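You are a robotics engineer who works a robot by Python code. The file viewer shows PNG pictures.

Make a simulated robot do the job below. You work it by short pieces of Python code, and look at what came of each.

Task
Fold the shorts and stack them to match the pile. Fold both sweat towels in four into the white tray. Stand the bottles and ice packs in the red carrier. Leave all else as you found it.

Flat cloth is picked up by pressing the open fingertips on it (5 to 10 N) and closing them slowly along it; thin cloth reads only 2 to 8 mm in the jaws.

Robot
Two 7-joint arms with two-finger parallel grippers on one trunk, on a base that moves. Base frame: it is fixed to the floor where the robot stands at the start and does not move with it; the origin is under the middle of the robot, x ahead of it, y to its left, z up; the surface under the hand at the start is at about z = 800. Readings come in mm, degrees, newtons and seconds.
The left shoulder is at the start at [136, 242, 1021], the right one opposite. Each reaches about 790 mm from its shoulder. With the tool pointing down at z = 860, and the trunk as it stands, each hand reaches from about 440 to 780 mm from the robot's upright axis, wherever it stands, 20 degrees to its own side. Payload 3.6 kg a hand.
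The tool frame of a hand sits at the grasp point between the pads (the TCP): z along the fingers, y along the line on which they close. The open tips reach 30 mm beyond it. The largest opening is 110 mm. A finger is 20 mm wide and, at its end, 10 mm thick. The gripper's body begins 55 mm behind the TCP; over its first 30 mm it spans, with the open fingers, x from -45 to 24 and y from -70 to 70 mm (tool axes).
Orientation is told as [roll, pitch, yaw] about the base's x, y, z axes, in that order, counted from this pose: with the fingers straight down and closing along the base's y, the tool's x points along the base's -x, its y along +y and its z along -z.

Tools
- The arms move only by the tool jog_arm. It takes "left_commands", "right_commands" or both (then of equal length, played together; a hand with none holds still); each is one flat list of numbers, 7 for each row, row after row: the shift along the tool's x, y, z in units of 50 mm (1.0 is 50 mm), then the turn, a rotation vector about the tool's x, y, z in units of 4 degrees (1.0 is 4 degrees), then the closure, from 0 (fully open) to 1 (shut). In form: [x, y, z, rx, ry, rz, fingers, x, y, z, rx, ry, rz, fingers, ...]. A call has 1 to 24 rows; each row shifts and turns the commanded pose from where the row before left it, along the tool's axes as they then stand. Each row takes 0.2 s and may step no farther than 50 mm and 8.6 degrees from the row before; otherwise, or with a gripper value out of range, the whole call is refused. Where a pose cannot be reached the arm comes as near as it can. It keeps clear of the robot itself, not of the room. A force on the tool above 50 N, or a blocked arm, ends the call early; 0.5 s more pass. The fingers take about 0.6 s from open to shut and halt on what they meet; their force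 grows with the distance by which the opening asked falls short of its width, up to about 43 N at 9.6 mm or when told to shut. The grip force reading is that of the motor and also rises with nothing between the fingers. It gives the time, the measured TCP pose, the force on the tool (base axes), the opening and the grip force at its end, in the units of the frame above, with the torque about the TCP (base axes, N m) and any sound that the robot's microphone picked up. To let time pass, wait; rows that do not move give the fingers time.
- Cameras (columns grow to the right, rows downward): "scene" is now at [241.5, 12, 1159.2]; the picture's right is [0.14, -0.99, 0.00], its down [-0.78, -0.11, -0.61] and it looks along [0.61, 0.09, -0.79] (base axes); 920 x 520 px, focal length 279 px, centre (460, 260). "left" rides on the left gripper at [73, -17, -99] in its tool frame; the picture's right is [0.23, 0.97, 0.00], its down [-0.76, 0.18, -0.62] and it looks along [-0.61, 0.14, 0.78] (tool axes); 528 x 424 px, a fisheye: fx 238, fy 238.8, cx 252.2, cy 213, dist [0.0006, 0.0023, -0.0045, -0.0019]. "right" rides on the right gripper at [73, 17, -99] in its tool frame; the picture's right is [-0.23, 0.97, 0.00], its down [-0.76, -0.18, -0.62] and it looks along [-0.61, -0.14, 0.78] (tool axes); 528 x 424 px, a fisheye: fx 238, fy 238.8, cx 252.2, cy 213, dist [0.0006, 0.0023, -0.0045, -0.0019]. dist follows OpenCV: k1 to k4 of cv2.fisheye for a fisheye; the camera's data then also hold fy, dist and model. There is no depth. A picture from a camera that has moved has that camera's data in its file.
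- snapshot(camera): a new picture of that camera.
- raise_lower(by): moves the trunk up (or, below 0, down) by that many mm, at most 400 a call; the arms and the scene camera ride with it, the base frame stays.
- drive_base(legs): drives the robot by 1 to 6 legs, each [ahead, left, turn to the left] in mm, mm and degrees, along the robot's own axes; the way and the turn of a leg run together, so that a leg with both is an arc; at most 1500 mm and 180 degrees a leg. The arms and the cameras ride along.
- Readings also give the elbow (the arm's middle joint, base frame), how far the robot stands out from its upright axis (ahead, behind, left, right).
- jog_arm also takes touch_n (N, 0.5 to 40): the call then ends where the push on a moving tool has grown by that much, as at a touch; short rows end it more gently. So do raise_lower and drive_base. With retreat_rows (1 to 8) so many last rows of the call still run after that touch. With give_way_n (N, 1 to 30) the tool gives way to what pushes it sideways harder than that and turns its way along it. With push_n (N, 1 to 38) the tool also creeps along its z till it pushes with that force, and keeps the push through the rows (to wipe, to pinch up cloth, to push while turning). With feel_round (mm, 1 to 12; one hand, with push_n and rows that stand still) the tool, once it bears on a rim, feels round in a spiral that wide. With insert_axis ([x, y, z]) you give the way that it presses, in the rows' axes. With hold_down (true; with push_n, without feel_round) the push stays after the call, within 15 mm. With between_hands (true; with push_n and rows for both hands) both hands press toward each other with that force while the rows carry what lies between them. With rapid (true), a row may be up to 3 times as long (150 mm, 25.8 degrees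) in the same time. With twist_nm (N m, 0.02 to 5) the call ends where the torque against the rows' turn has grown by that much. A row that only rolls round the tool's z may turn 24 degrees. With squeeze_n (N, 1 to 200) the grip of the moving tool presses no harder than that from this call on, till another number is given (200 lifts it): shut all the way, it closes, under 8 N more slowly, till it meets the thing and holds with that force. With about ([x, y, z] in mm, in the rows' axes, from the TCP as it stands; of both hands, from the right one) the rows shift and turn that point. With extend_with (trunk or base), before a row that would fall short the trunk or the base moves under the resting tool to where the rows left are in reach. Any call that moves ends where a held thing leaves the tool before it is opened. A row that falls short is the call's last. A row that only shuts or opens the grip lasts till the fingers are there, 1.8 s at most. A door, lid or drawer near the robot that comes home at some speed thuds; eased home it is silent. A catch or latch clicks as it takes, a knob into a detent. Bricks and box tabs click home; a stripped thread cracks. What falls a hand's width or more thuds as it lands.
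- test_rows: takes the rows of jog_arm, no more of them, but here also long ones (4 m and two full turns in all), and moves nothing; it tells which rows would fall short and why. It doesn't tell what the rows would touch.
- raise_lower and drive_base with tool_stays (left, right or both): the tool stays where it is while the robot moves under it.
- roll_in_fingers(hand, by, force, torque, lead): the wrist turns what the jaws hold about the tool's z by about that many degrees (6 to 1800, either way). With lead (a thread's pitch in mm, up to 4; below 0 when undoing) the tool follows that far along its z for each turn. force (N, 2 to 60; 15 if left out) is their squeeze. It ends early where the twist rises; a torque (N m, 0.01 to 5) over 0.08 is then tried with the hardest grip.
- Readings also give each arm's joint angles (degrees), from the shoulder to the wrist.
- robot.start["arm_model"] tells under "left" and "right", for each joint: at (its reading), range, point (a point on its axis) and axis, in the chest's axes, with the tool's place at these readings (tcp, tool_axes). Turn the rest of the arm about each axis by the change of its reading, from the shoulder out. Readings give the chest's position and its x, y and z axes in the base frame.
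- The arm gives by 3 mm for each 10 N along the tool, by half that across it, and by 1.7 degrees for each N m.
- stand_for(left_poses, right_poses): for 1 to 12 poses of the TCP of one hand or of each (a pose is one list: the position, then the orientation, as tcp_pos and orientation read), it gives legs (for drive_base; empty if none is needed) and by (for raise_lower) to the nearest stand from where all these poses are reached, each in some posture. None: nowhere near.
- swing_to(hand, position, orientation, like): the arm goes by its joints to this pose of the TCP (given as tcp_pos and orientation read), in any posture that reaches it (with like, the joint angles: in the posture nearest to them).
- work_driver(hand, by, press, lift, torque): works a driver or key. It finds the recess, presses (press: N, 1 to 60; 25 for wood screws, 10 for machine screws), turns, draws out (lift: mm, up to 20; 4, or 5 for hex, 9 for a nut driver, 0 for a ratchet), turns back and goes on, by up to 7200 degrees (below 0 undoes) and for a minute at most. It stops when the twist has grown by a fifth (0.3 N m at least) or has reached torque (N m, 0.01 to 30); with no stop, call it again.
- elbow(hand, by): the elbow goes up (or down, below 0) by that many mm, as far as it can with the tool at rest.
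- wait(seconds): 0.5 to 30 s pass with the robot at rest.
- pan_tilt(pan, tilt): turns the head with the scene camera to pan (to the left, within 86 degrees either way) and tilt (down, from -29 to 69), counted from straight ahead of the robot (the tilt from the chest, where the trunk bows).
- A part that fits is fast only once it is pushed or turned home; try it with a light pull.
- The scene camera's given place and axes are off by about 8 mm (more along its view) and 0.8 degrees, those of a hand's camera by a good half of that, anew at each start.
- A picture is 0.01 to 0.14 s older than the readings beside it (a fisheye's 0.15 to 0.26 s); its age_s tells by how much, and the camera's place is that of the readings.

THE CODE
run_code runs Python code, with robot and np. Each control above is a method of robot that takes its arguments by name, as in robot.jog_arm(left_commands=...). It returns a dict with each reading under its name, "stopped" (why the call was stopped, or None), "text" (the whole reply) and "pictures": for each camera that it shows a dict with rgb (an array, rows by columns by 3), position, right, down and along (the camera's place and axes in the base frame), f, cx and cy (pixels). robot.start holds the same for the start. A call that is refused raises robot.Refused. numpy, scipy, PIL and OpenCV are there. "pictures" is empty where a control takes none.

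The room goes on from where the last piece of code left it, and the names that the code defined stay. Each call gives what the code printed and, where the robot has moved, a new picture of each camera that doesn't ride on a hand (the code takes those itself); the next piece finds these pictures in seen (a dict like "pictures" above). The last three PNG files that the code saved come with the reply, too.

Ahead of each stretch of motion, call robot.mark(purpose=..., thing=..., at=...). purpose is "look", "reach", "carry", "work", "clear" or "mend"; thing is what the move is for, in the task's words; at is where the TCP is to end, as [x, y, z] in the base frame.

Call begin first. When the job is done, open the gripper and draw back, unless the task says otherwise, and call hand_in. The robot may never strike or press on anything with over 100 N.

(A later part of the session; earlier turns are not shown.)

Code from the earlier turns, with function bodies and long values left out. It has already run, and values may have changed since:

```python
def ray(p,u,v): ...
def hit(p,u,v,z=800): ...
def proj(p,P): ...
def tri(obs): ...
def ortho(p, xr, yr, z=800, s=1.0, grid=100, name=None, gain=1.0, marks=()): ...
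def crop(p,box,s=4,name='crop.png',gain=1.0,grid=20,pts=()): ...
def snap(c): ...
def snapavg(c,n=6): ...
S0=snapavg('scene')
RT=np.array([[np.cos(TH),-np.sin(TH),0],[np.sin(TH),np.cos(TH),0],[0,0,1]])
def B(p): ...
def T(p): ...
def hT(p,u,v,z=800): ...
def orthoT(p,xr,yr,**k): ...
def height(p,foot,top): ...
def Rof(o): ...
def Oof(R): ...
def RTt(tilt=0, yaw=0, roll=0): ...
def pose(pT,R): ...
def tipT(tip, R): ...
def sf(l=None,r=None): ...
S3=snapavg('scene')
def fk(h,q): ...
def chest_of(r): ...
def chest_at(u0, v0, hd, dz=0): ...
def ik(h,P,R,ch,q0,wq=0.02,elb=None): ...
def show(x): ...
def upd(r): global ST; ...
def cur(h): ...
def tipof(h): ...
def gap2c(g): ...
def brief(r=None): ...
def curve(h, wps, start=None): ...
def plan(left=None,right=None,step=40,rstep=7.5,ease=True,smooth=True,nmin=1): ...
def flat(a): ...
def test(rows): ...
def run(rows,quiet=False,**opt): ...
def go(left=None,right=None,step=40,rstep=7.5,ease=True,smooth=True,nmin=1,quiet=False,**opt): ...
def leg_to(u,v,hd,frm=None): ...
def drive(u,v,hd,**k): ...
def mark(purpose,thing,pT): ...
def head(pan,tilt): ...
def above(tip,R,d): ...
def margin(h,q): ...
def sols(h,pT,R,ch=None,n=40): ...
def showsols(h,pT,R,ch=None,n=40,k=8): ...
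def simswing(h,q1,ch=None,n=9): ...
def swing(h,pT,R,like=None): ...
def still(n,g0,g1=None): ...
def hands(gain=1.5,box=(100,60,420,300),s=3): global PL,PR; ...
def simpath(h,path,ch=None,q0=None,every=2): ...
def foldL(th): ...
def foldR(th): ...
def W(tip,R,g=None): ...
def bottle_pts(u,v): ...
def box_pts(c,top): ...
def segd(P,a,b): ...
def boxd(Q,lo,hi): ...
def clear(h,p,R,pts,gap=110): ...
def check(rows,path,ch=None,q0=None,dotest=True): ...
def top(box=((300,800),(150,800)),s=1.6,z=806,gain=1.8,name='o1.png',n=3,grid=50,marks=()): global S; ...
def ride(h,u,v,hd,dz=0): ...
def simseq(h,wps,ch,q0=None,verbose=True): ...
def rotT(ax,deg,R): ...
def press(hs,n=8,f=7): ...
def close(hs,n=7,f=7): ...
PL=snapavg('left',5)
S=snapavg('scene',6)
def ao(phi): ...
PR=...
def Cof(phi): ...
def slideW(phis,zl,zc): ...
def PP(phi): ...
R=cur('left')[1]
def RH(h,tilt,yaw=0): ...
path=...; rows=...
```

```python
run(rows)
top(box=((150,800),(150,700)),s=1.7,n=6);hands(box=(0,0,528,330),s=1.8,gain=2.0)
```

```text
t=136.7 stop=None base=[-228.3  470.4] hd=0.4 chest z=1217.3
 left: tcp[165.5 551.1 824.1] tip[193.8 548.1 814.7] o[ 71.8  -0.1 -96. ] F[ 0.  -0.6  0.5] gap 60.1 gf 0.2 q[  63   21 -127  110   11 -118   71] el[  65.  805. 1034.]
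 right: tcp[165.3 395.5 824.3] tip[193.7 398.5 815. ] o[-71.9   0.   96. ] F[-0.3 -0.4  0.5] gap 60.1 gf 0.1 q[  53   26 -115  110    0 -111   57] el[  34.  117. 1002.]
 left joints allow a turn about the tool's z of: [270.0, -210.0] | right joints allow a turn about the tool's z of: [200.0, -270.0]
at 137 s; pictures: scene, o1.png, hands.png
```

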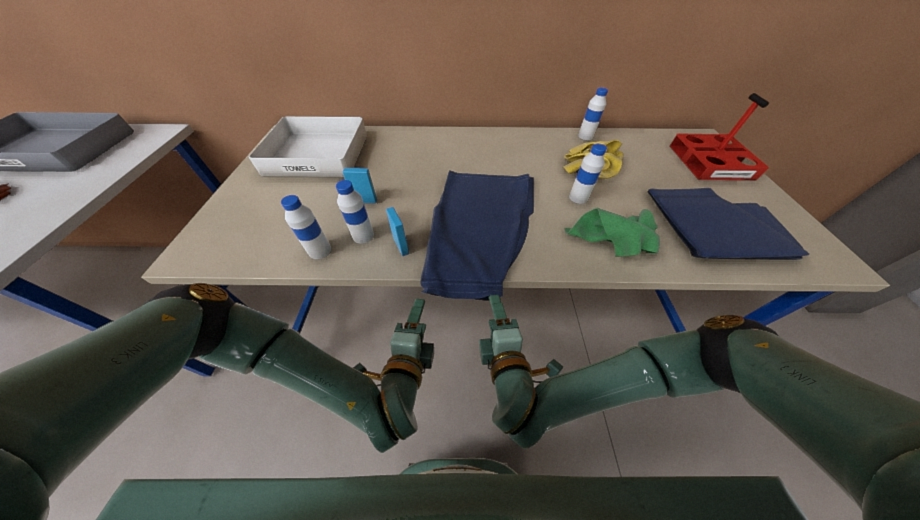

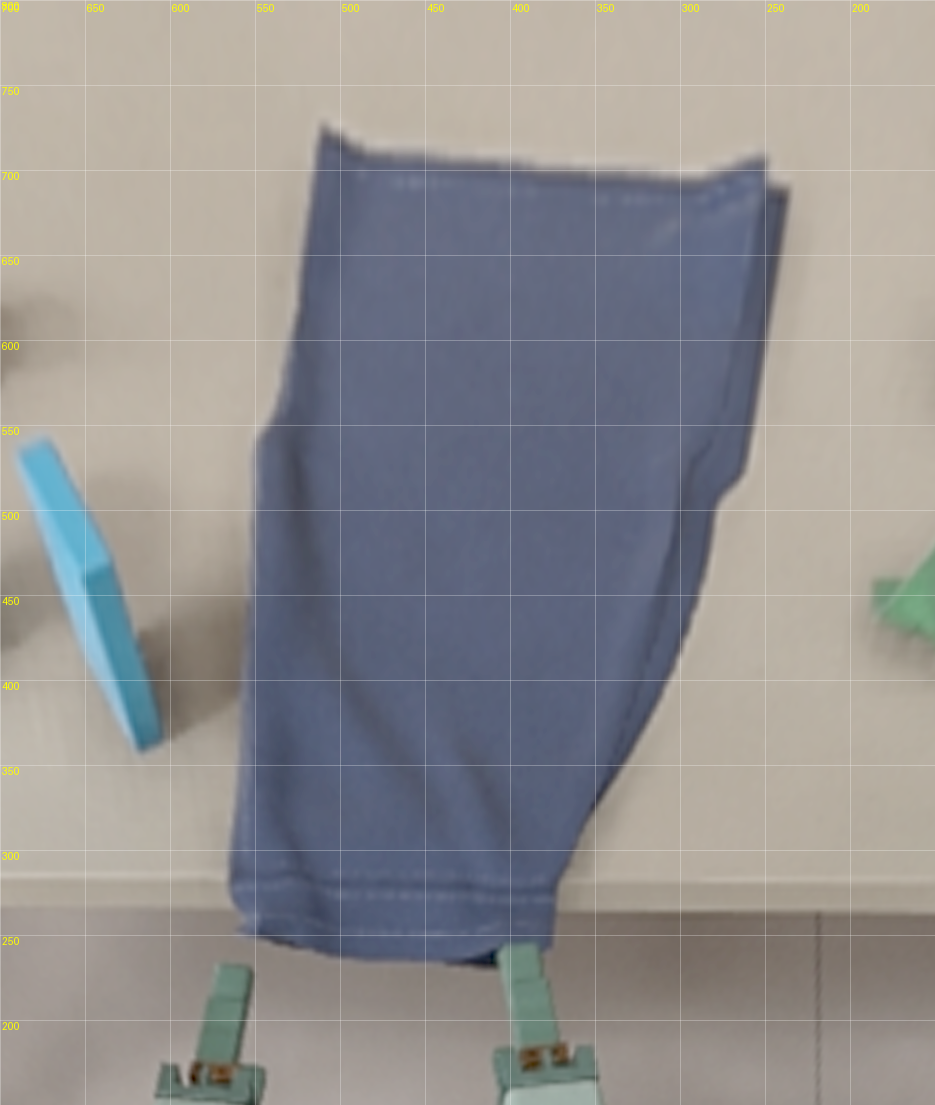

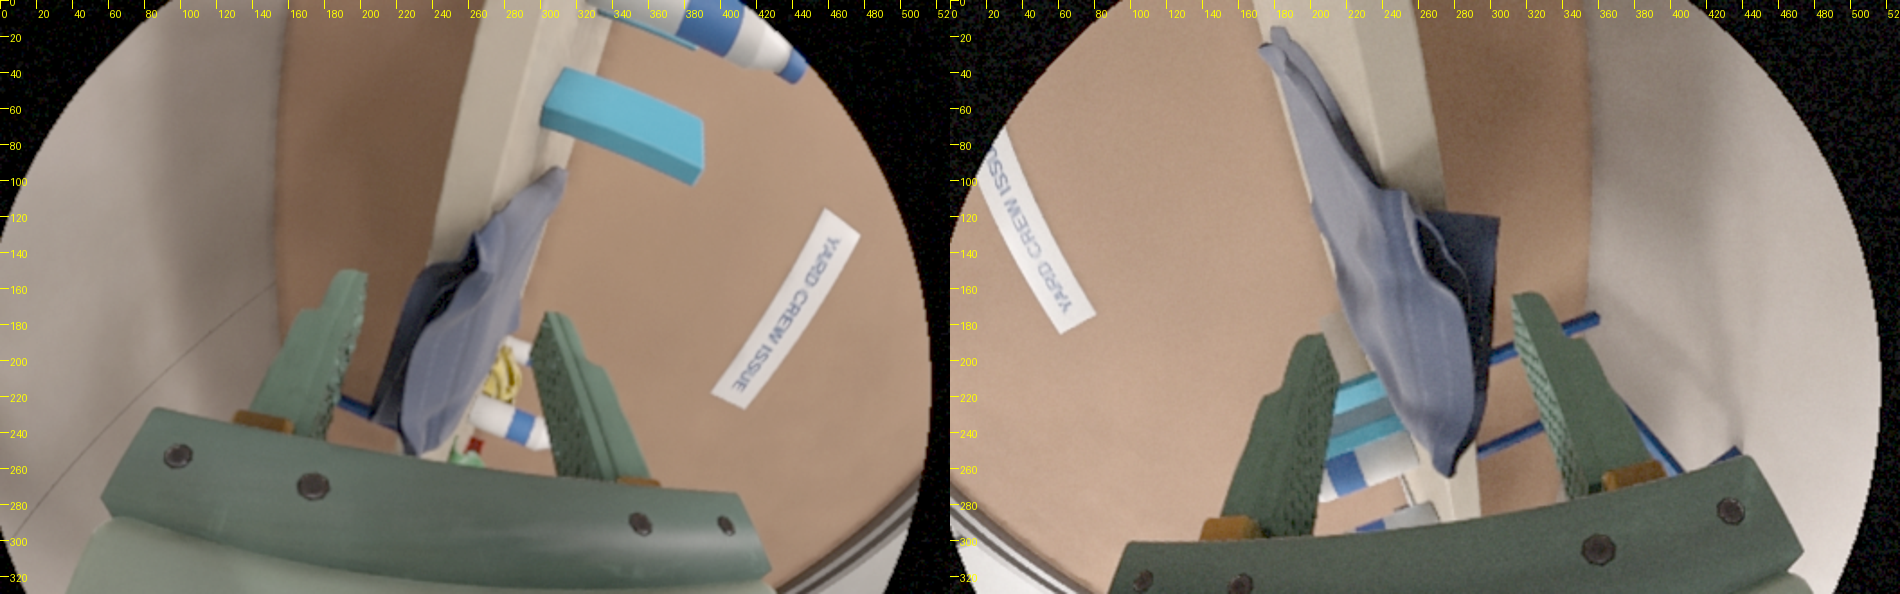

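```python
crop(PL,(180,90,330,270),s=6,name='c1.png',gain=2.2,grid=10);crop(PR,(210,80,340,280),s=6,name='c2.png',gain=2.2,grid=10)
def hitU(p,u,v,axis,val):
    d=T(ray(p,u,v));o=T(p['position']);return o+d*(val-o[axis])/d[axis]
print('lower outer',show(tri([(PR,305,120.5),(PL,207,236)])),show(tri([(PR,305,120.5),(S,489,299)])))
print('upper outer',show(tri([(PR,251,106),(PL,230,252)])))
print('centre',show(tri([(PL,262,132),(PR,278,264)])),show(tri([(PL,234,151),(PR,290,240)])))
print('edge L',[hitU(PL,*q,2,800) for q in [(297,0),(275,70),(266,110)]],[hitU(PL,*q,0,283) for q in [(275,70),(250,70)]])
print('edge R',[hitU(PR,*q,2,800) for q in [(226,0),(234,60),(240,100)]],[hitU(PR,*q,0,283) for q in [(234,60),(268,60)]])
```

```text
lower outer (array([248.5, 396.9, 756.1]), [array([-9.3,  1.2]), array([-6.3, -0. ])]) (array([268.5, 403. , 739.9]), [array([-3.7, -3.8]), array([-1.4,  1.4])])
upper outer (array([258.1, 375.4, 792.7]), [array([-3.6,  0.8]), array([-2.2, -0.4])])
centre (array([234.2, 561.5, 803.2]), [array([-2.4, -0.5]), array([-1.4,  0.4])]) (array([240.8, 533.5, 781.9]), [array([-2.6, -0.4]), array([-1.9,  0.3])])
edge L [array([262.2, 664.5, 800. ]), array([249.6, 606.7, 800. ]), array([253. , 572.8, 800. ])] [array([283. , 601.4, 792.7]), array([283. , 595.6, 770.7])]
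edge R [array([220.7, 292. , 800. ]), array([236.4, 332.3, 800. ]), array([246.8, 364.5, 800. ])] [array([283. , 337.9, 788.5]), array([283. , 344.9, 758.3])]
at 137 s; pictures: c1.png, c2.png
```

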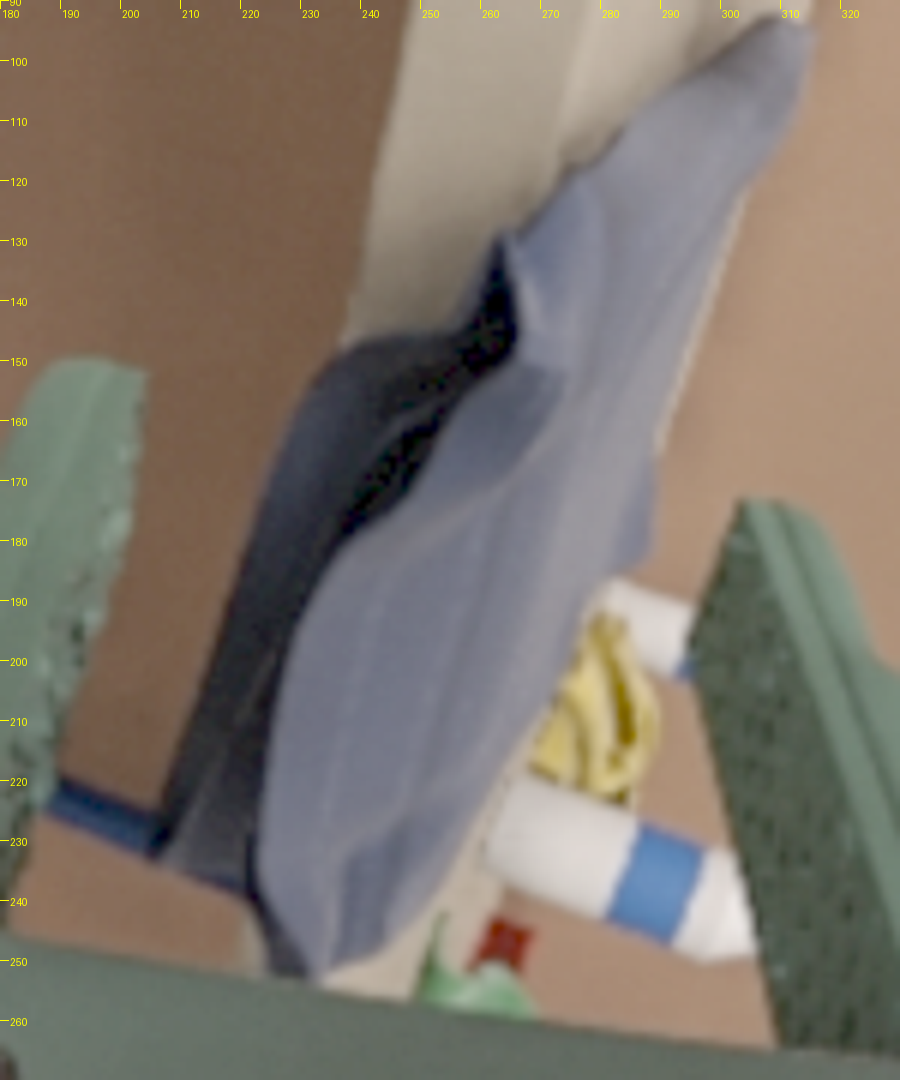

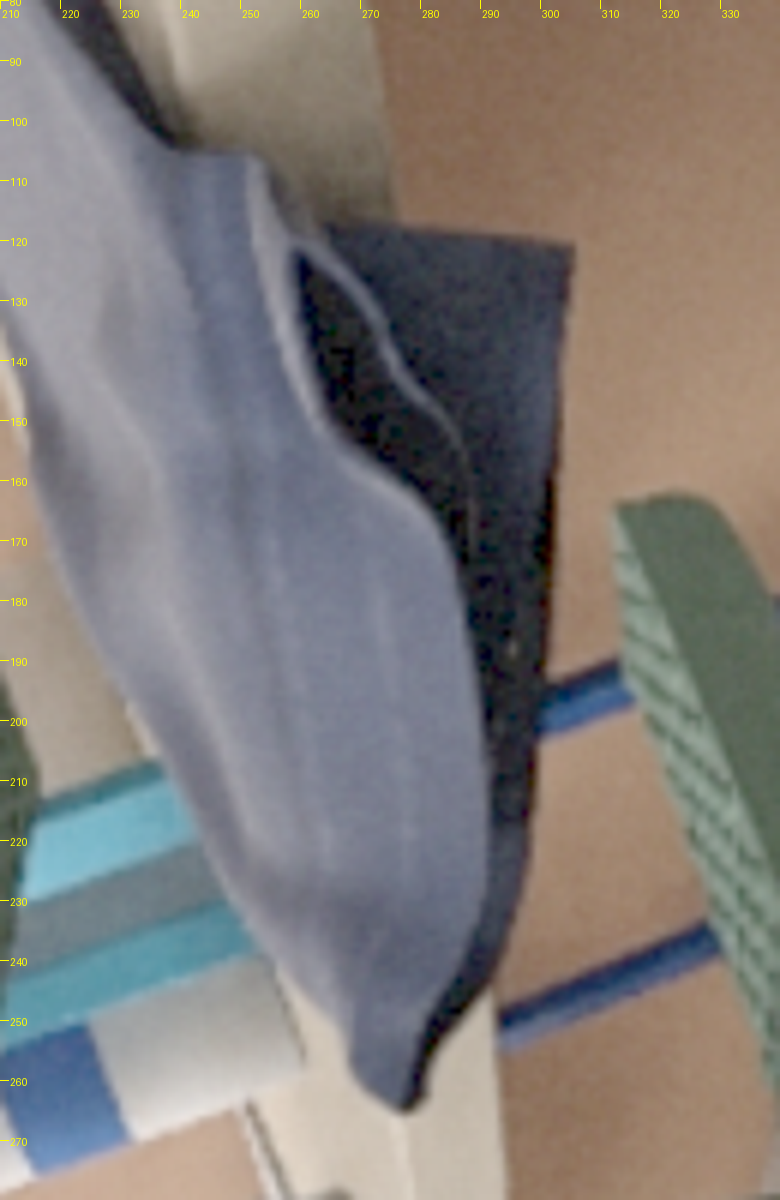

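```python
RhL=RH('left',86,-4);RhR=RH('right',86,0)
rows,path=plan(left=[W([205,546,800],RhL,gap2c(80)),W([274,545,799],RhL,gap2c(80))],right=[W([205,413,784],RhR,0.0),W([277,414,782],RhR,0.0)],step=20,smooth=False)
if check(rows,path):
    mark('reach','shorts, waistband at the table edge',[246,480,795])
    run(rows,touch_n=5) if False else None
    go(left=[W([205,546,800],RhL,gap2c(80))],right=[W([205,413,784],RhR,0.0)],step=20,quiet=True)
    go(left=[W([274,545,799],RhL)],right=[W([277,414,782],RhR)],step=15)
    hands(box=(100,60,420,300),s=3,gain=2.0)
```

```text
left n 7 clear (102, 'iA/fing', 6) ik err 0.0 margin 18 q [  62.   13. -129.   84.    2. -112.   79.] elb [  70.  761. 1022.]
  right n 7 clear (200, 'iA/fing', 6) ik err 0.0 margin 33 q [  50.   12. -114.   76.   -9. -106.   69.] elb [ 37. 191. 981.]
  every row is in reach
t=139.6 stop=None base=[-228.3  470.4] hd=0.4 chest z=1217.0
 left: tcp[244.7 547.4 800.5] tip[274.6 545.4 798.3] o[ 85.8   0.  -93.7] F[ 0.  -0.6  0.5] gap 80.0 gf 0.0 q[  60   14 -126   84   -1 -111   77] el[  65.  766. 1017.]
 right: tcp[246.9 413.8 783.6] tip[276.9 413.8 781.6] o[-86.1   0.   89.9] F[-0.2 -0.  -0.1] gap 110.0 gf 0.1 q[  50   12 -113   76  -10 -106   68] el[ 35. 190. 979.]
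 left joints allow a turn about the tool's z of: [270.0, -140.0] | right joints allow a turn about the tool's z of: [130.0, -270.0]
at 140 s; pictures: scene, hands.png
```

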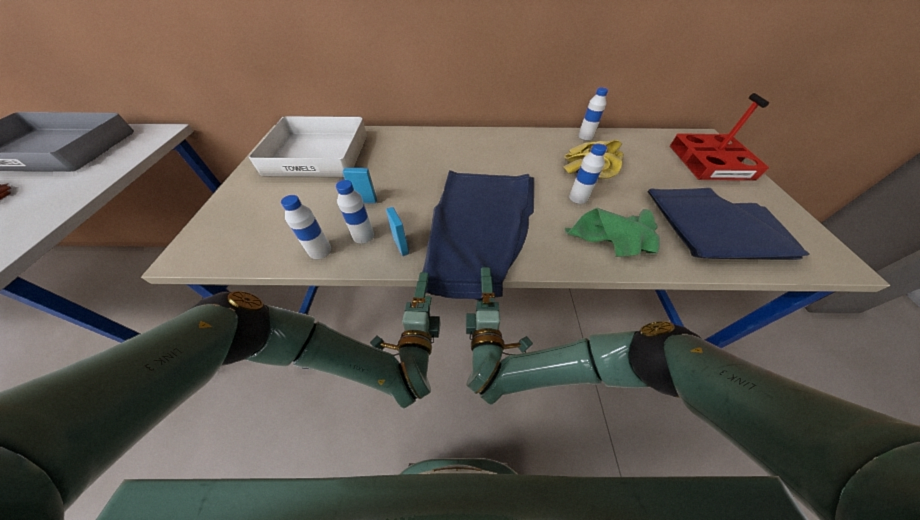

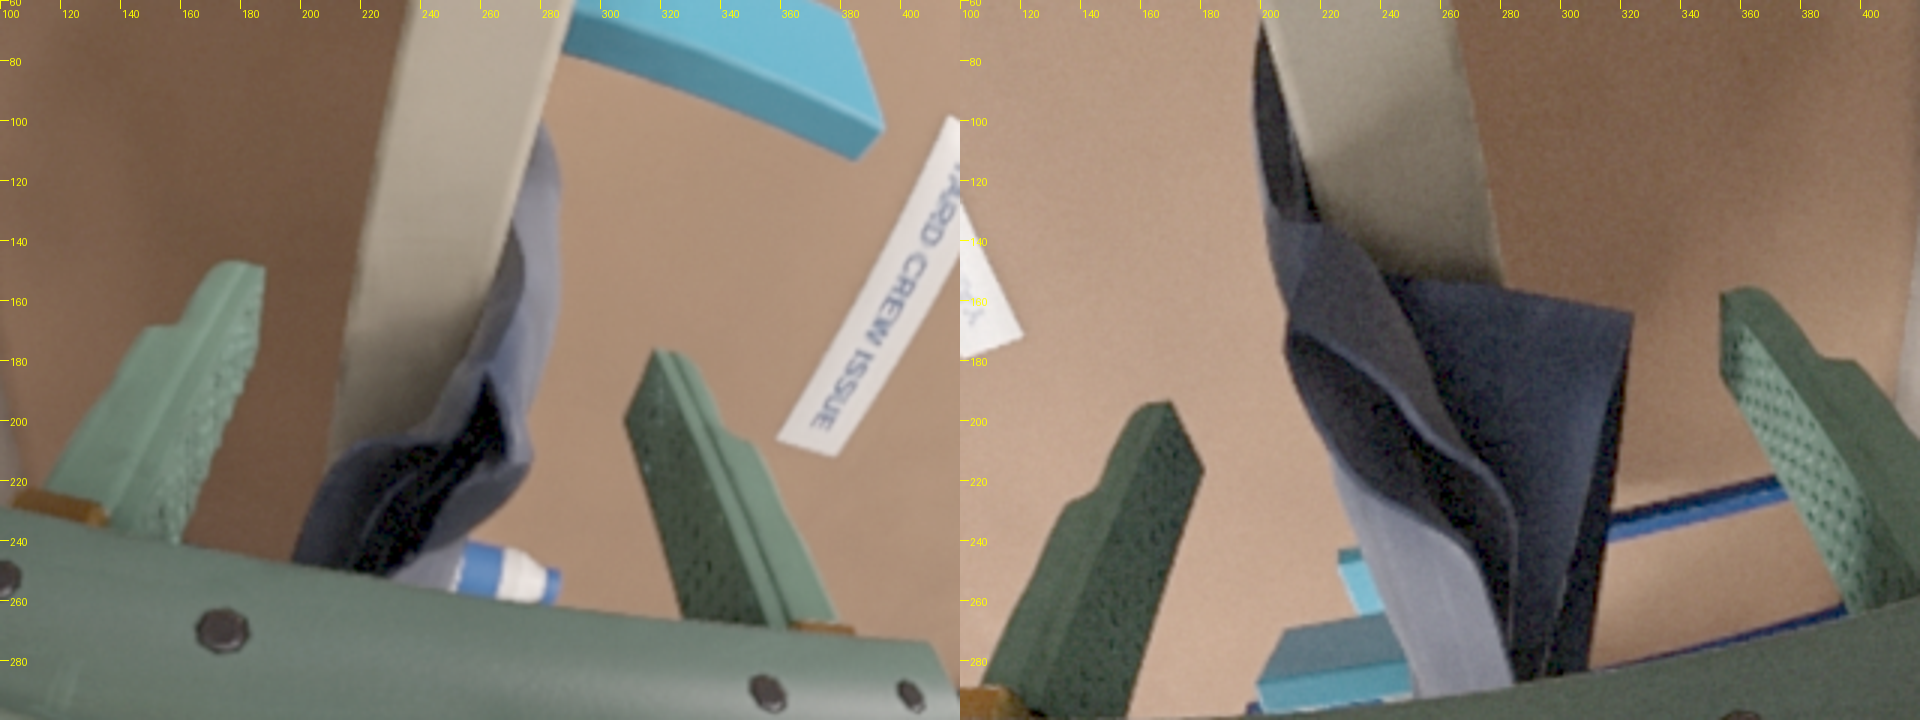

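```python
def campose(h,pT,R,ref):
    p0,R0_=cur(h);q=dict(ref);Q=R@R0_.T
    q['position']=B(pT)+Q@(np.array(ref['position'])-B(p0))
    for n in ('right','down','along'): q[n]=Q@np.array(ref[n])
    return q
PRo=campose('right',[165.3,395.5,824.3],RT@Rof([-71.9,0,96]),PR);PLo=campose('left',[165.5,551.1,824.1],RT@Rof([71.8,-0.1,-96]),PL)
print('lower corner',show(tri([(PRo,305,120.5),(PR,324.5,164.5)])))
print('upper corner',show(tri([(PRo,258,121),(PR,209,172)])))
print('L fold top',show(tri([(PLo,263,129),(PL,262,183)])),'L low',show(tri([(PLo,232,151),(PL,213,211)])))
def edgeline(obs):
    # line along v: find (u,z)
    A=[];b=[]
    for p,x,y in obs:
        d=T(ray(p,x,y));o=T(p['position']);n=np.array([d[2],-d[0]]);n/=np.linalg.norm(n);A.append(n);b.append(n@o[[0,2]])
    return np.linalg.lstsq(np.array(A),np.array(b),rcond=None)[0]
print('R top edge',edgeline([(PRo,238.5,85),(PR,204,75)]),'bottom',edgeline([(PRo,272.5,85),(PR,268,80)]))
print('L top edge',edgeline([(PLo,275,100),(PL,281,85)]),'bottom',edgeline([(PLo,245.5,100),(PL,231,80)]))
```

```text
lower corner (array([256.3, 402.9, 742. ]), [array([0.5, 0.7]), array([-0.7, -1.2])])
upper corner (array([228.6, 378.8, 794.5]), [array([0.4, 0.9]), array([-0.6, -1.8])])
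L fold top (array([252.9, 557.1, 802. ]), [array([ 0.9, -0.7]), array([-1.3,  1.3])]) L low (array([259.2, 523.5, 777.7]), [array([ 1.4, -0.6]), array([-1.9,  1.3])])
R top edge [274.  791.6] bottom [276.1 760.6]
L top edge [280.6 799.8] bottom [280.6 773.1]
at 140 s; pictures: none, as the robot has not moved
```

```python
g=gap2c
L=[W([274,543,799],RhL,g(66)),W([273,541,799],RhL,g(48)),W([268,541,802],RhL,g(36)),W([266,541,806],RhL,g(30)),W([274,541,806],RhL,g(27))]
Rr=[W([273,416,786],RhR,g(88)),W([259,416,791],RhR,g(70)),W([248,416,799],RhR,g(48)),W([246,416,806],RhR,g(34)),W([268,416,806],RhR,g(31))]
r=go(left=L,right=Rr,step=7,ease=False)
hands(box=(100,60,420,300),s=3,gain=2.0)
```

```text
t=142.4 stop=None base=[-228.3  470.4] hd=0.4 chest z=1216.8
 left: tcp[243.6 542.9 808.7] tip[273.5 540.8 806.6] o[ 85.9   0.1 -94. ] F[ 0.1 -0.8  0.6] gap 28.2 gf 0.0 q[  61   15 -126   86   -1 -111   75] el[  66.  769. 1019.]
 right: tcp[238.5 416.2 808.7] tip[268.4 416.1 806.7] o[-86.1  -0.1  89.9] F[-0.1  0.1  0.2] gap 31.0 gf 0.4 q[  51   15 -112   84   -8 -110   65] el[ 38. 177. 984.]
 left joints allow a turn about the tool's z of: [270.0, -140.0] | right joints allow a turn about the tool's z of: [140.0, -270.0]
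at 142 s; pictures: scene, hands.png
```

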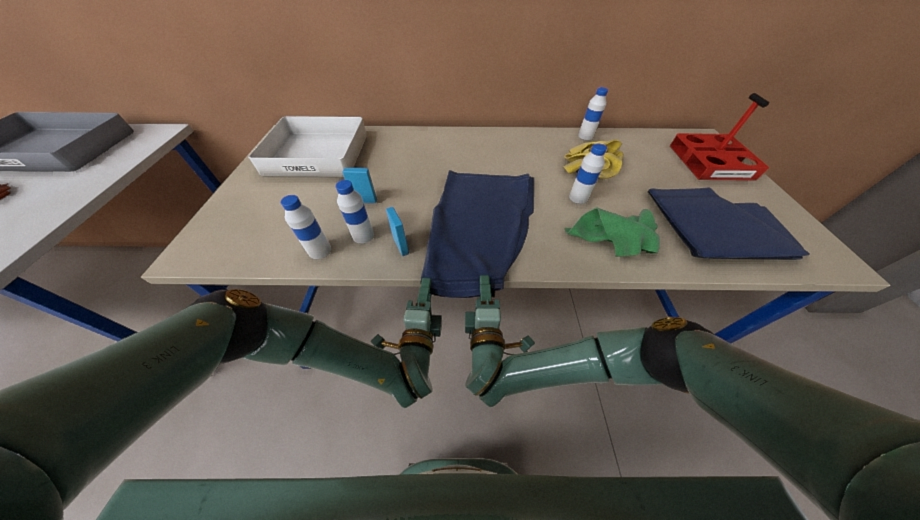

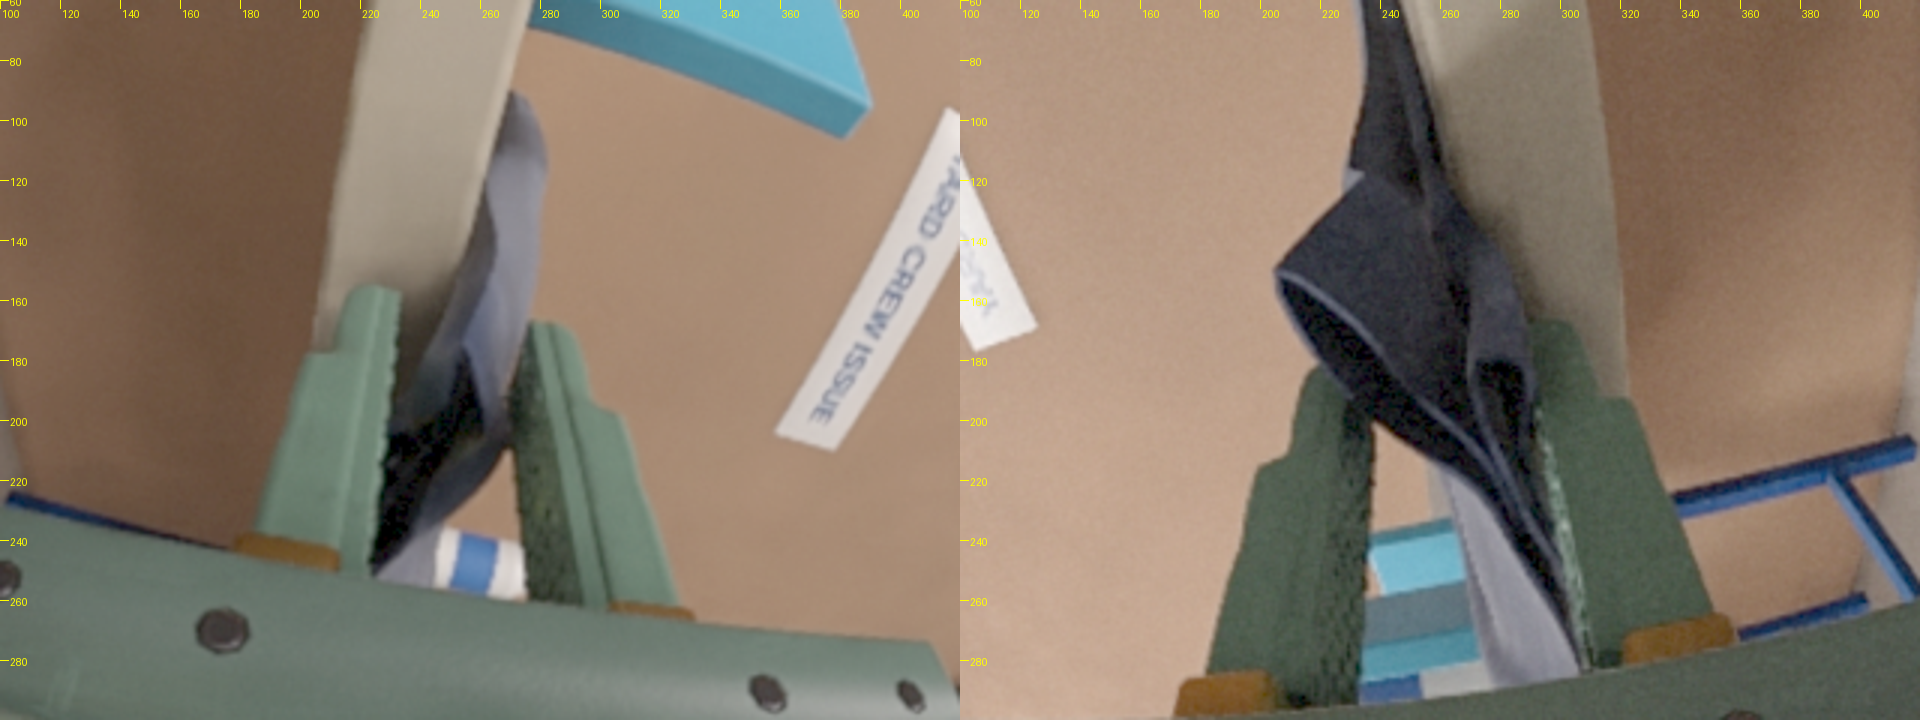

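```python
r=go(left=[W([275,541,805],RhL,1.0)],right=[W([268,416,799],RhR,1.0)],nmin=4,ease=False,quiet=True)
r=run({'left':still(1,1.0),'right':still(1,1.0)})
hands(box=(100,60,420,300),s=3,gain=2.0)
```

```text
t=143.8 stop=None base=[-228.3  470.4] hd=0.4 chest z=1216.9
 left: tcp[245.1 543.3 808.2] tip[275.  541.2 806.3] o[ 86.3   0.  -94.1] F[-0.6 -1.2  4.3] gap 4.7 gf 43.3 q[  61   14 -126   86   -1 -111   76] el[  66.  768. 1018.]
 right: tcp[237.7 415.7 801.6] tip[267.6 415.7 799.4] o[-85.8  -0.1  89.9] F[-0.3 -0.1  1.7] gap 5.6 gf 35.8 q[  50   14 -112   82   -9 -109   66] el[ 37. 179. 982.]
 left joints allow a turn about the tool's z of: [270.0, -140.0] | right joints allow a turn about the tool's z of: [140.0, -270.0]
at 144 s; pictures: scene, hands.png
```

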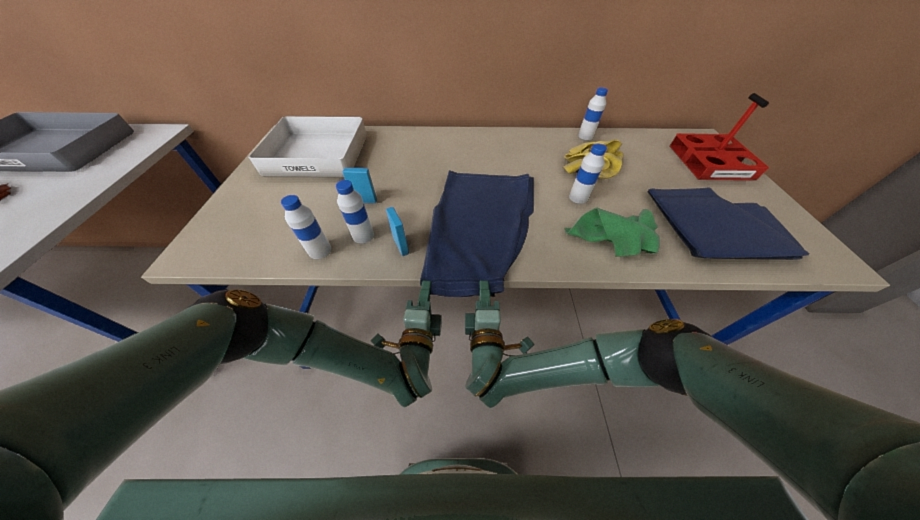

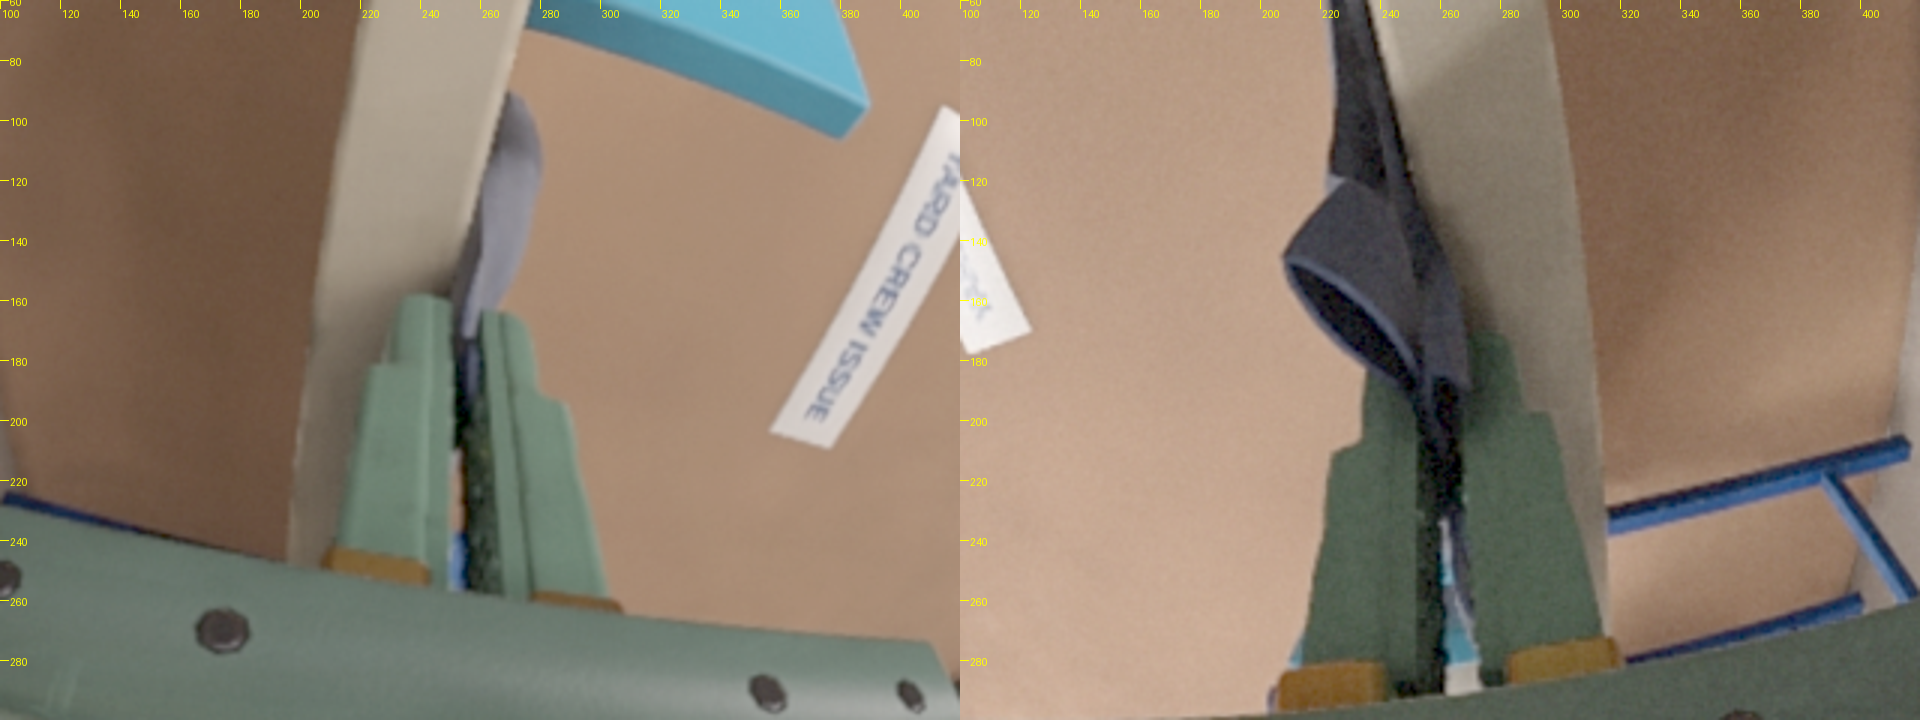

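```python
def pair(u,v,z,tilt,dl=10):
    # v, z, u: left tip ; the right tip 124 to the right ; dl: left tip further from the hem
    t=np.radians(tilt)
    return W([u,v,z],RH('left',tilt,-3),1.0),W([u-5,v-125,z-8-dl],RH('right',tilt,0),1.0)
def pairs(lst):
    P=[pair(*x) for x in lst];return dict(left=[p[0] for p in P],right=[p[1] for p in P])
rows,path=plan(**pairs([(272,541,835,80,0),(295,538,900,62,4),(345,532,1010,40,10)]),step=28)
if check(rows,path):
    mark('carry','shorts',[345,470,1350])
    run(rows)
    r=upd(robot.raise_lower(by=310));brief()
    hands(box=(0,0,528,424),s=1.8,gain=1.8)
```

```text
left n 10 clear (85, 'iA/fing', 4) ik err 0.0 margin 22 q [ 100.   24. -101.  104.   76.  -88.   22.] elb [ 124.  813. 1227.]
  right n 10 clear (193, 'iA/fing', 4) ik err 0.0 margin 32 q [  81.   24.  -81.  105.   71. -106.   22.] elb [ 120.  129. 1139.]
  every row is in reach
t=146.4 stop=None base=[-228.3  470.4] hd=0.4 chest z=1216.3
 left: tcp[ 326.2  532.7 1031.6] tip[ 345.4  531.5 1008.6] o[ 39.8  -0.3 -93.2] F[ 0.3 -0.7 -0.4] gap 4.7 gf 43.4 q[ 101   24 -101  104   76  -87   22] el[ 124.  814. 1228.]
 right: tcp[ 321.   406.9 1014.4] tip[340.3 406.9 991.4] o[-40.    0.1  90. ] F[-0.2  0.  -0.9] gap 5.6 gf 35.4 q[  81   24  -81  105   71 -107   22] el[ 120.  130. 1136.]
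 left joints allow a turn about the tool's z of: [200.0, -200.0] | right joints allow a turn about the tool's z of: [200.0, -200.0]
t=150.6 stop=None base=[-228.3  470.4] hd=0.4 chest z=1527.2
 left: tcp[ 327.1  533.5 1339.4] tip[ 346.2  532.3 1316.4] o[ 39.8  -0.3 -93.2] F[ 0.3 -0.4 -0.5] gap 4.7 gf 43.7 q[ 83  22 -88  94  72 -90   9] el[  83.  804. 1491.]
 right: tcp[ 321.5  407.6 1322.4] tip[ 340.8  407.6 1299.4] o[-40.   0.  90.] F[-0.2 -0.  -1.7] gap 5.6 gf 35.7 q[  70   20  -75   95   66 -102   11] el[  77.  147. 1432.]
at 151 s; pictures: scene, hands.png
```

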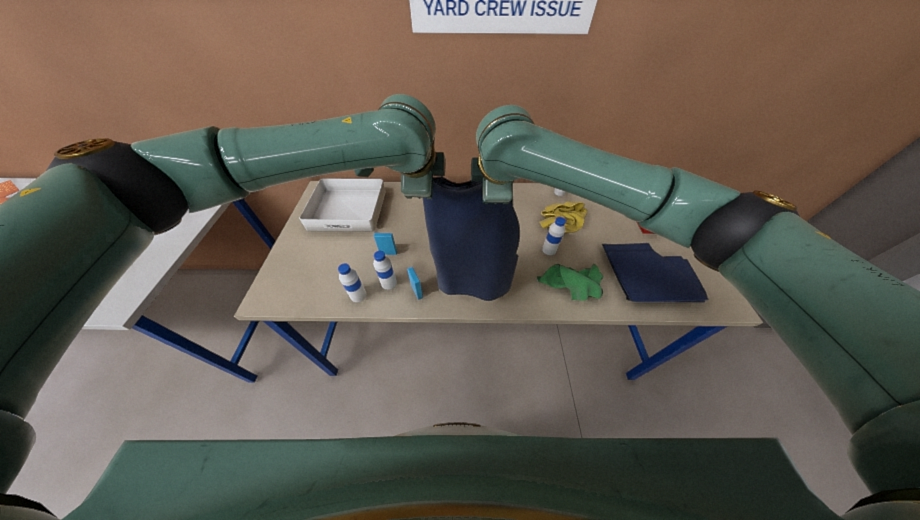

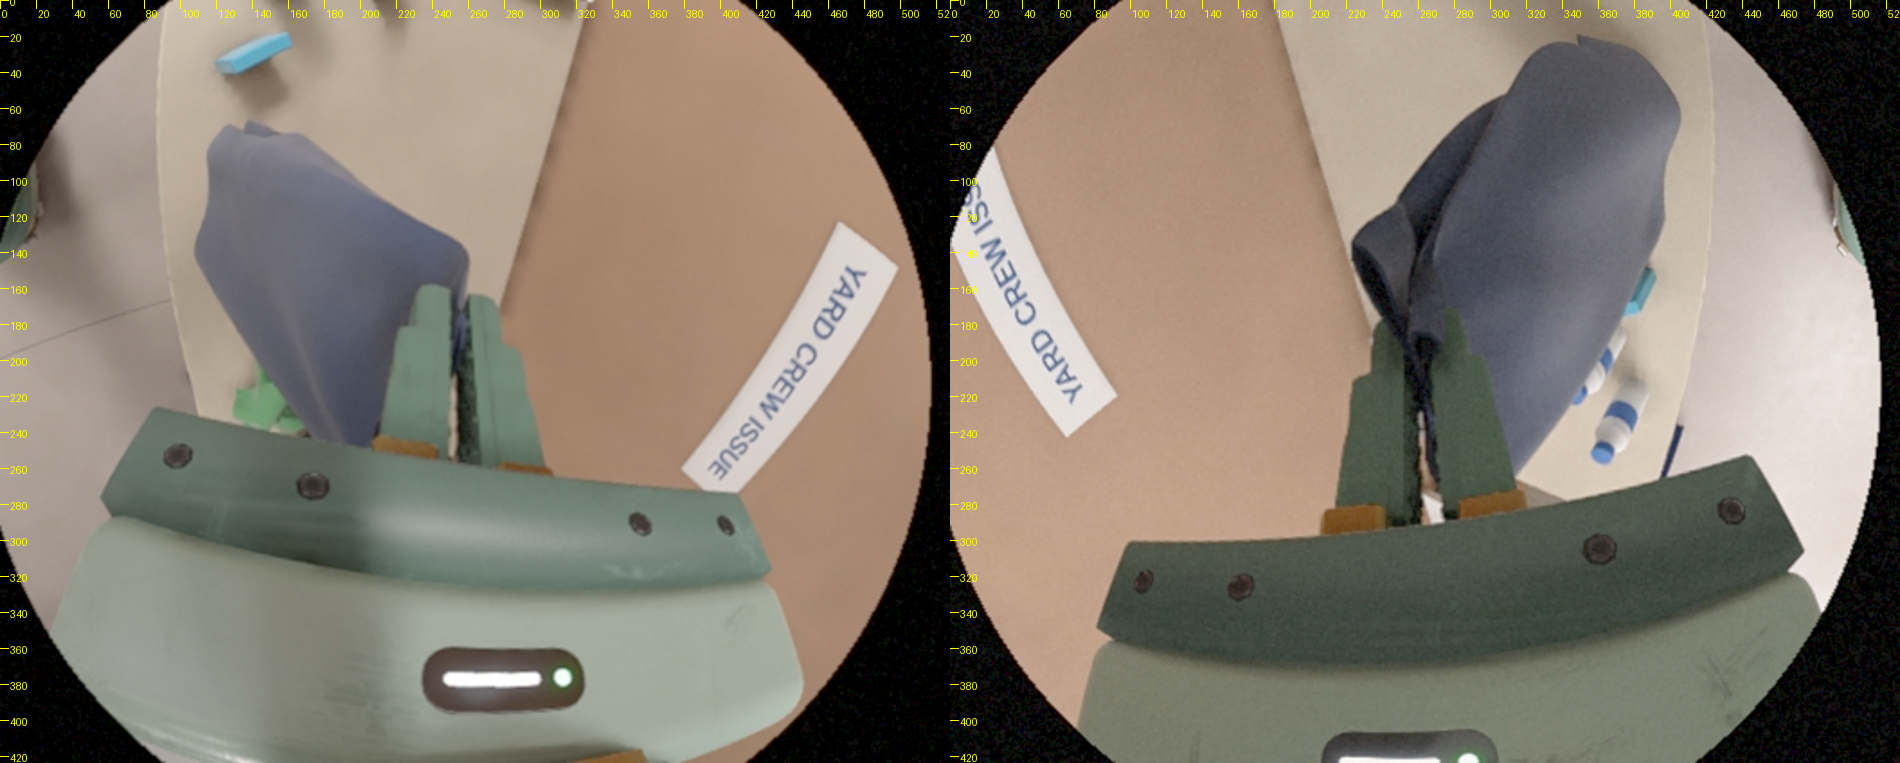

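```python
S7=snapavg('scene',6);S=S7
crop(S,(400,160,550,320),s=6,name='c1.png',gain=2.2,grid=10)
crop(S,(590,230,720,315),s=9,name='c2.png',gain=2.2,grid=10)
crop(S3,(570,135,775,320),s=6,name='c3.png',gain=2.2,grid=10)
```

```text
at 154 s; pictures: c1.png, c2.png, c3.png
```

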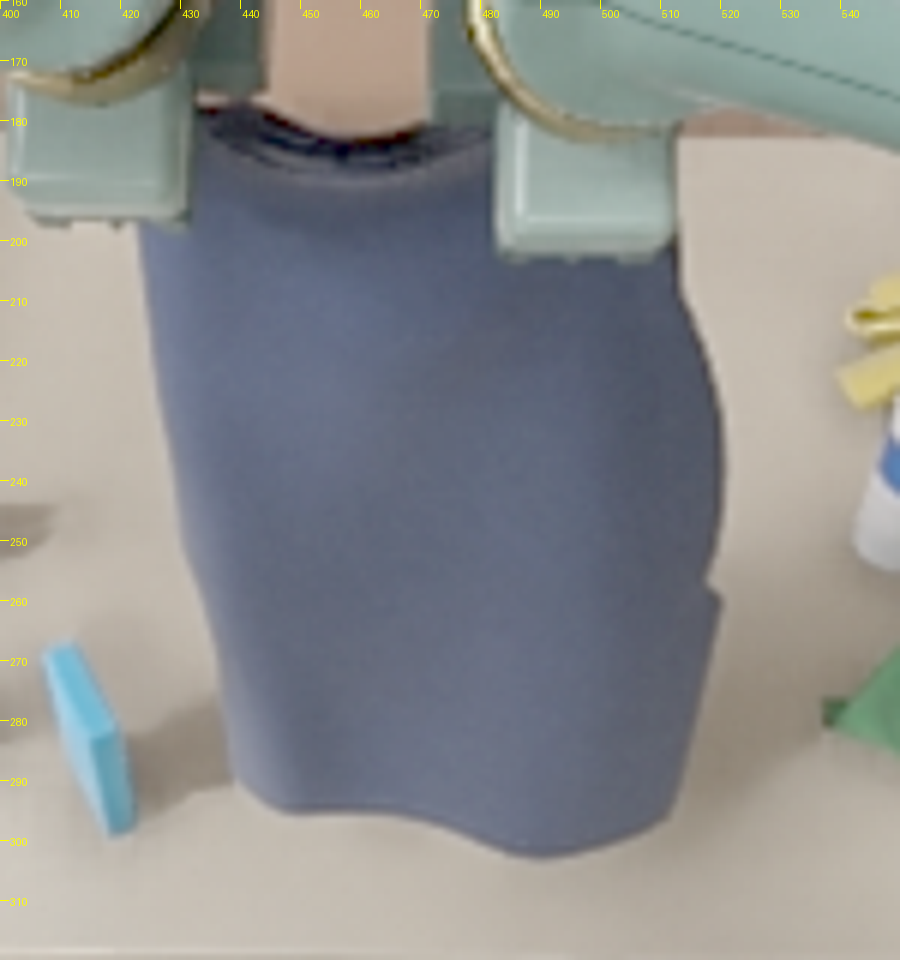

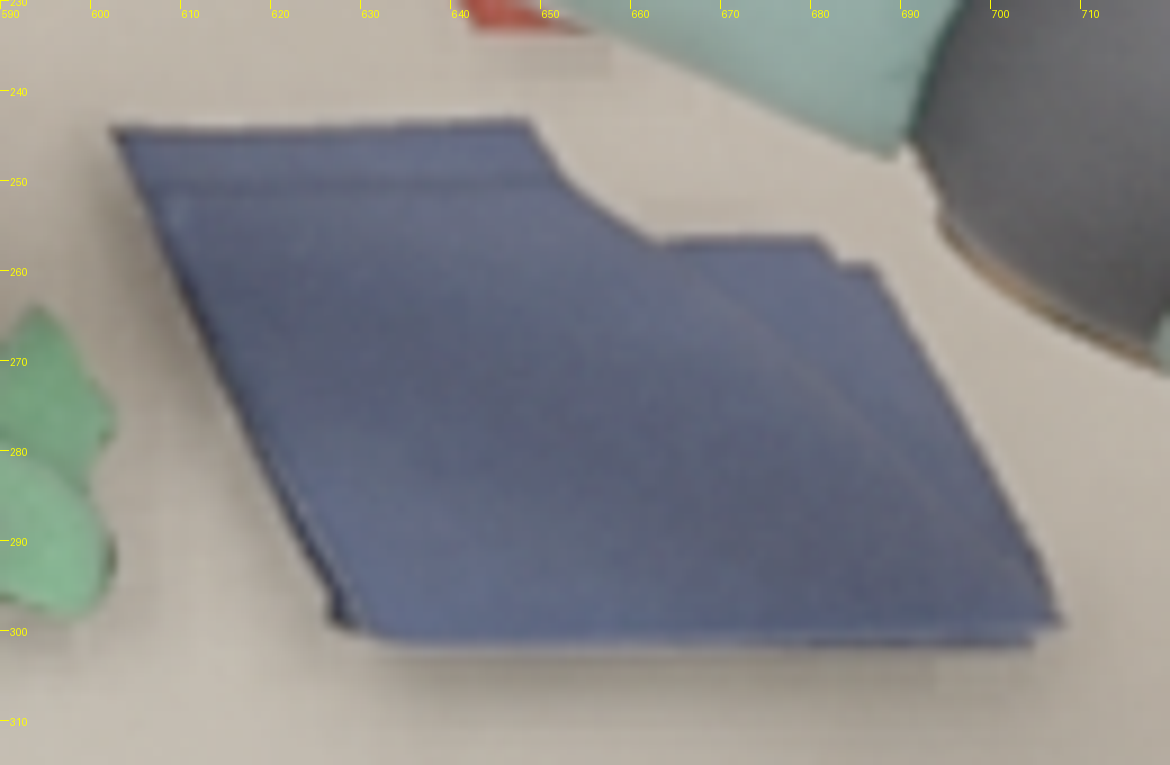

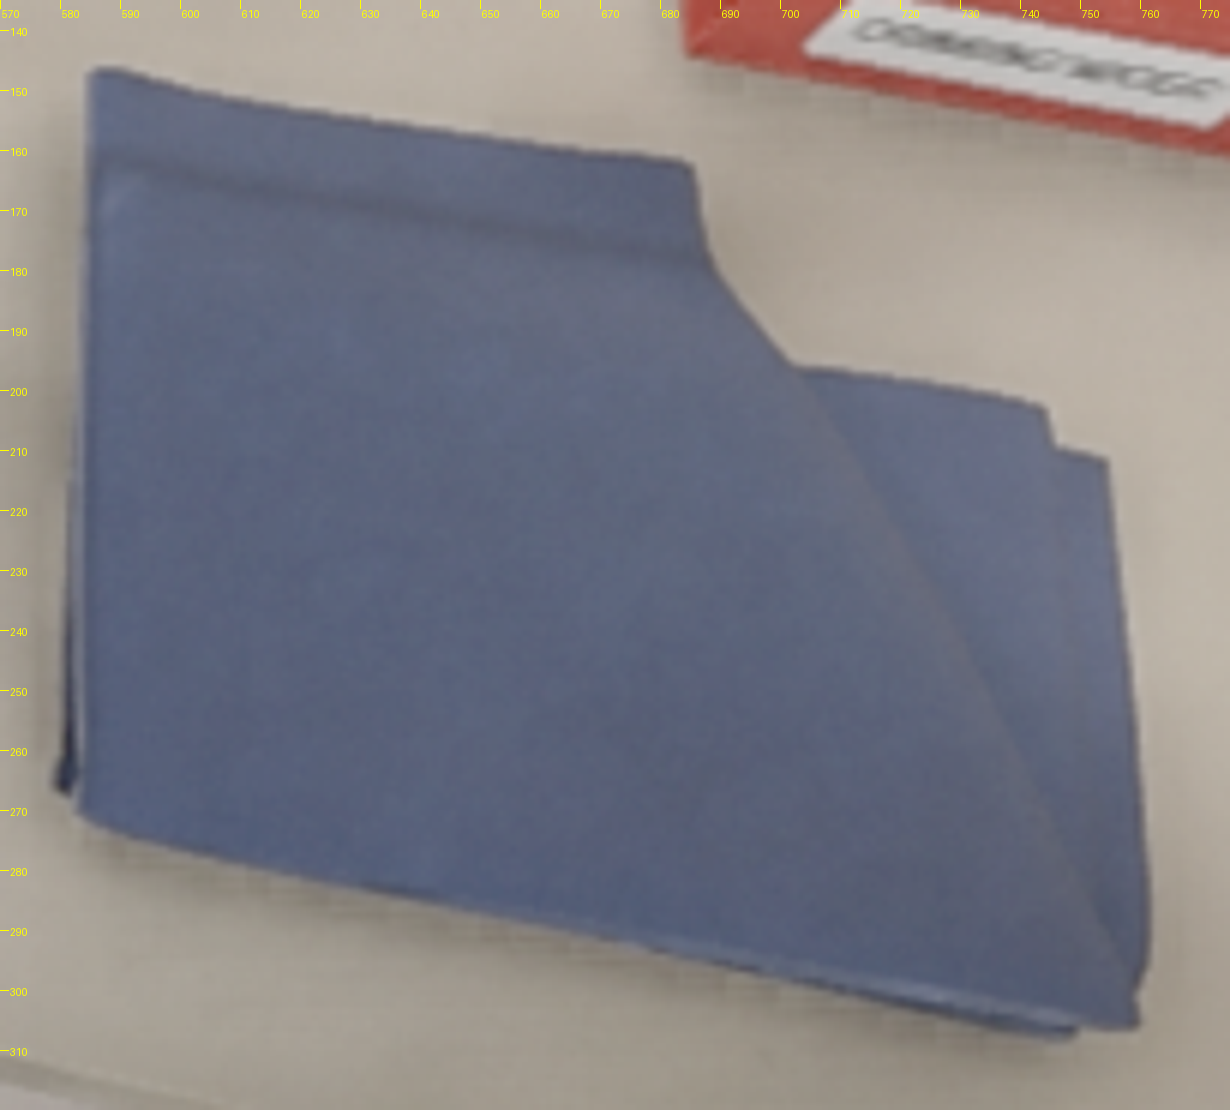

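```python
for n,a,b,c in [('waist L',(602.3,244),(585.5,146.5),(651.5,247)),('waist R',(648.5,243.3),(685.5,162),(796.5,280.5)),('hem R',(681,256.5),(744.3,202.7),(910.5,350.5)),('hem R2',(687,259.5),(754.5,211.5),None),('fold R',(708.3,299.5),(759.7,306),None),('fold L',(630,300),(583,271),(674,433)),('fold L low',(626.3,299),(579,266),(662,417))]:
    o=[(S7,*a),(S3,*b)]+([(S0,*c)] if c else [])
    print(n,show(tri(o)))
print('hem',[hitU(S7,*q,0,u).round() for q,u in [((439,290),370),((448,295),355),((490,303),335),((512,296),370)]])
```

```text
waist L (array([ 613.7, -103. ,  818.8]), [array([ 0.3, -0.4]), array([-0.4,  0. ]), array([-0.4,  0.9])])
waist R (array([ 605.9, -280.5,  834. ]), [array([ 0.8, -0.5]), array([-1.4, -0.3]), array([-0.9,  1.5])])
hem R (array([ 541.4, -379.9,  830.9]), [array([ 0.6, -0.5]), array([-1.5, -0.3]), array([-0.1,  1.8])])
hem R2 (array([ 520.6, -388.9,  836.8]), [array([ 0.6, -0.2]), array([-1.5,  0.2])])
fold R (array([ 359. , -396.8,  815.8]), [array([ 0.6, -0.1]), array([-1.3, -0.1])])
fold L (array([ 350. , -120.4,  819.8]), [array([1.1, 0.5]), array([-0.4, -0.6]), array([-2.2, -2.4])])
fold L low (array([ 368. , -122.1,  797.5]), [array([0.4, 0.2]), array([ 0.2, -0.7]), array([-1.1, -0.2])])
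hem [array([370., 546., 849.]), array([355., 514., 841.]), array([335., 370., 823.]), array([370., 289., 812.])]
at 154 s; pictures: none, as the robot has not moved
```

```python
mark('carry','shorts to the pile',[560,-200,1380])
go(**pairs([(346,532,1370,32,6)]),step=25,quiet=True)
drive(0,-200,0.4)
S=snapavg('scene',4);crop(S,(340,130,660,400),s=4,name='c1.png',gain=2.0,grid=20)
hands(box=(0,0,528,424),s=1.8,gain=1.8)
```

```text
t=158.8 stop=None base=[  -6.7 -218.6] hd=0.6 chest z=1527.4
 left: tcp[ 556.9 -148.  1397.2] tip[ 572.8 -148.7 1371.7] o[ 31.9   0.  -92.6] F[ 0.1 -0.6  0.1] gap 4.7 gf 42.3 q[ 90  19 -84  87  91 -98   5] el[ 316.  106. 1531.]
 right: tcp[ 551.9 -273.7 1382.7] tip[ 567.8 -273.7 1357.3] o[-32.    0.1  90.3] F[-0.1 -0.1 -2.1] gap 5.6 gf 35.6 q[  78   18  -70   89   85 -112   10] el[ 319. -523. 1474.]
at 159 s; pictures: scene, c1.png, hands.png
```

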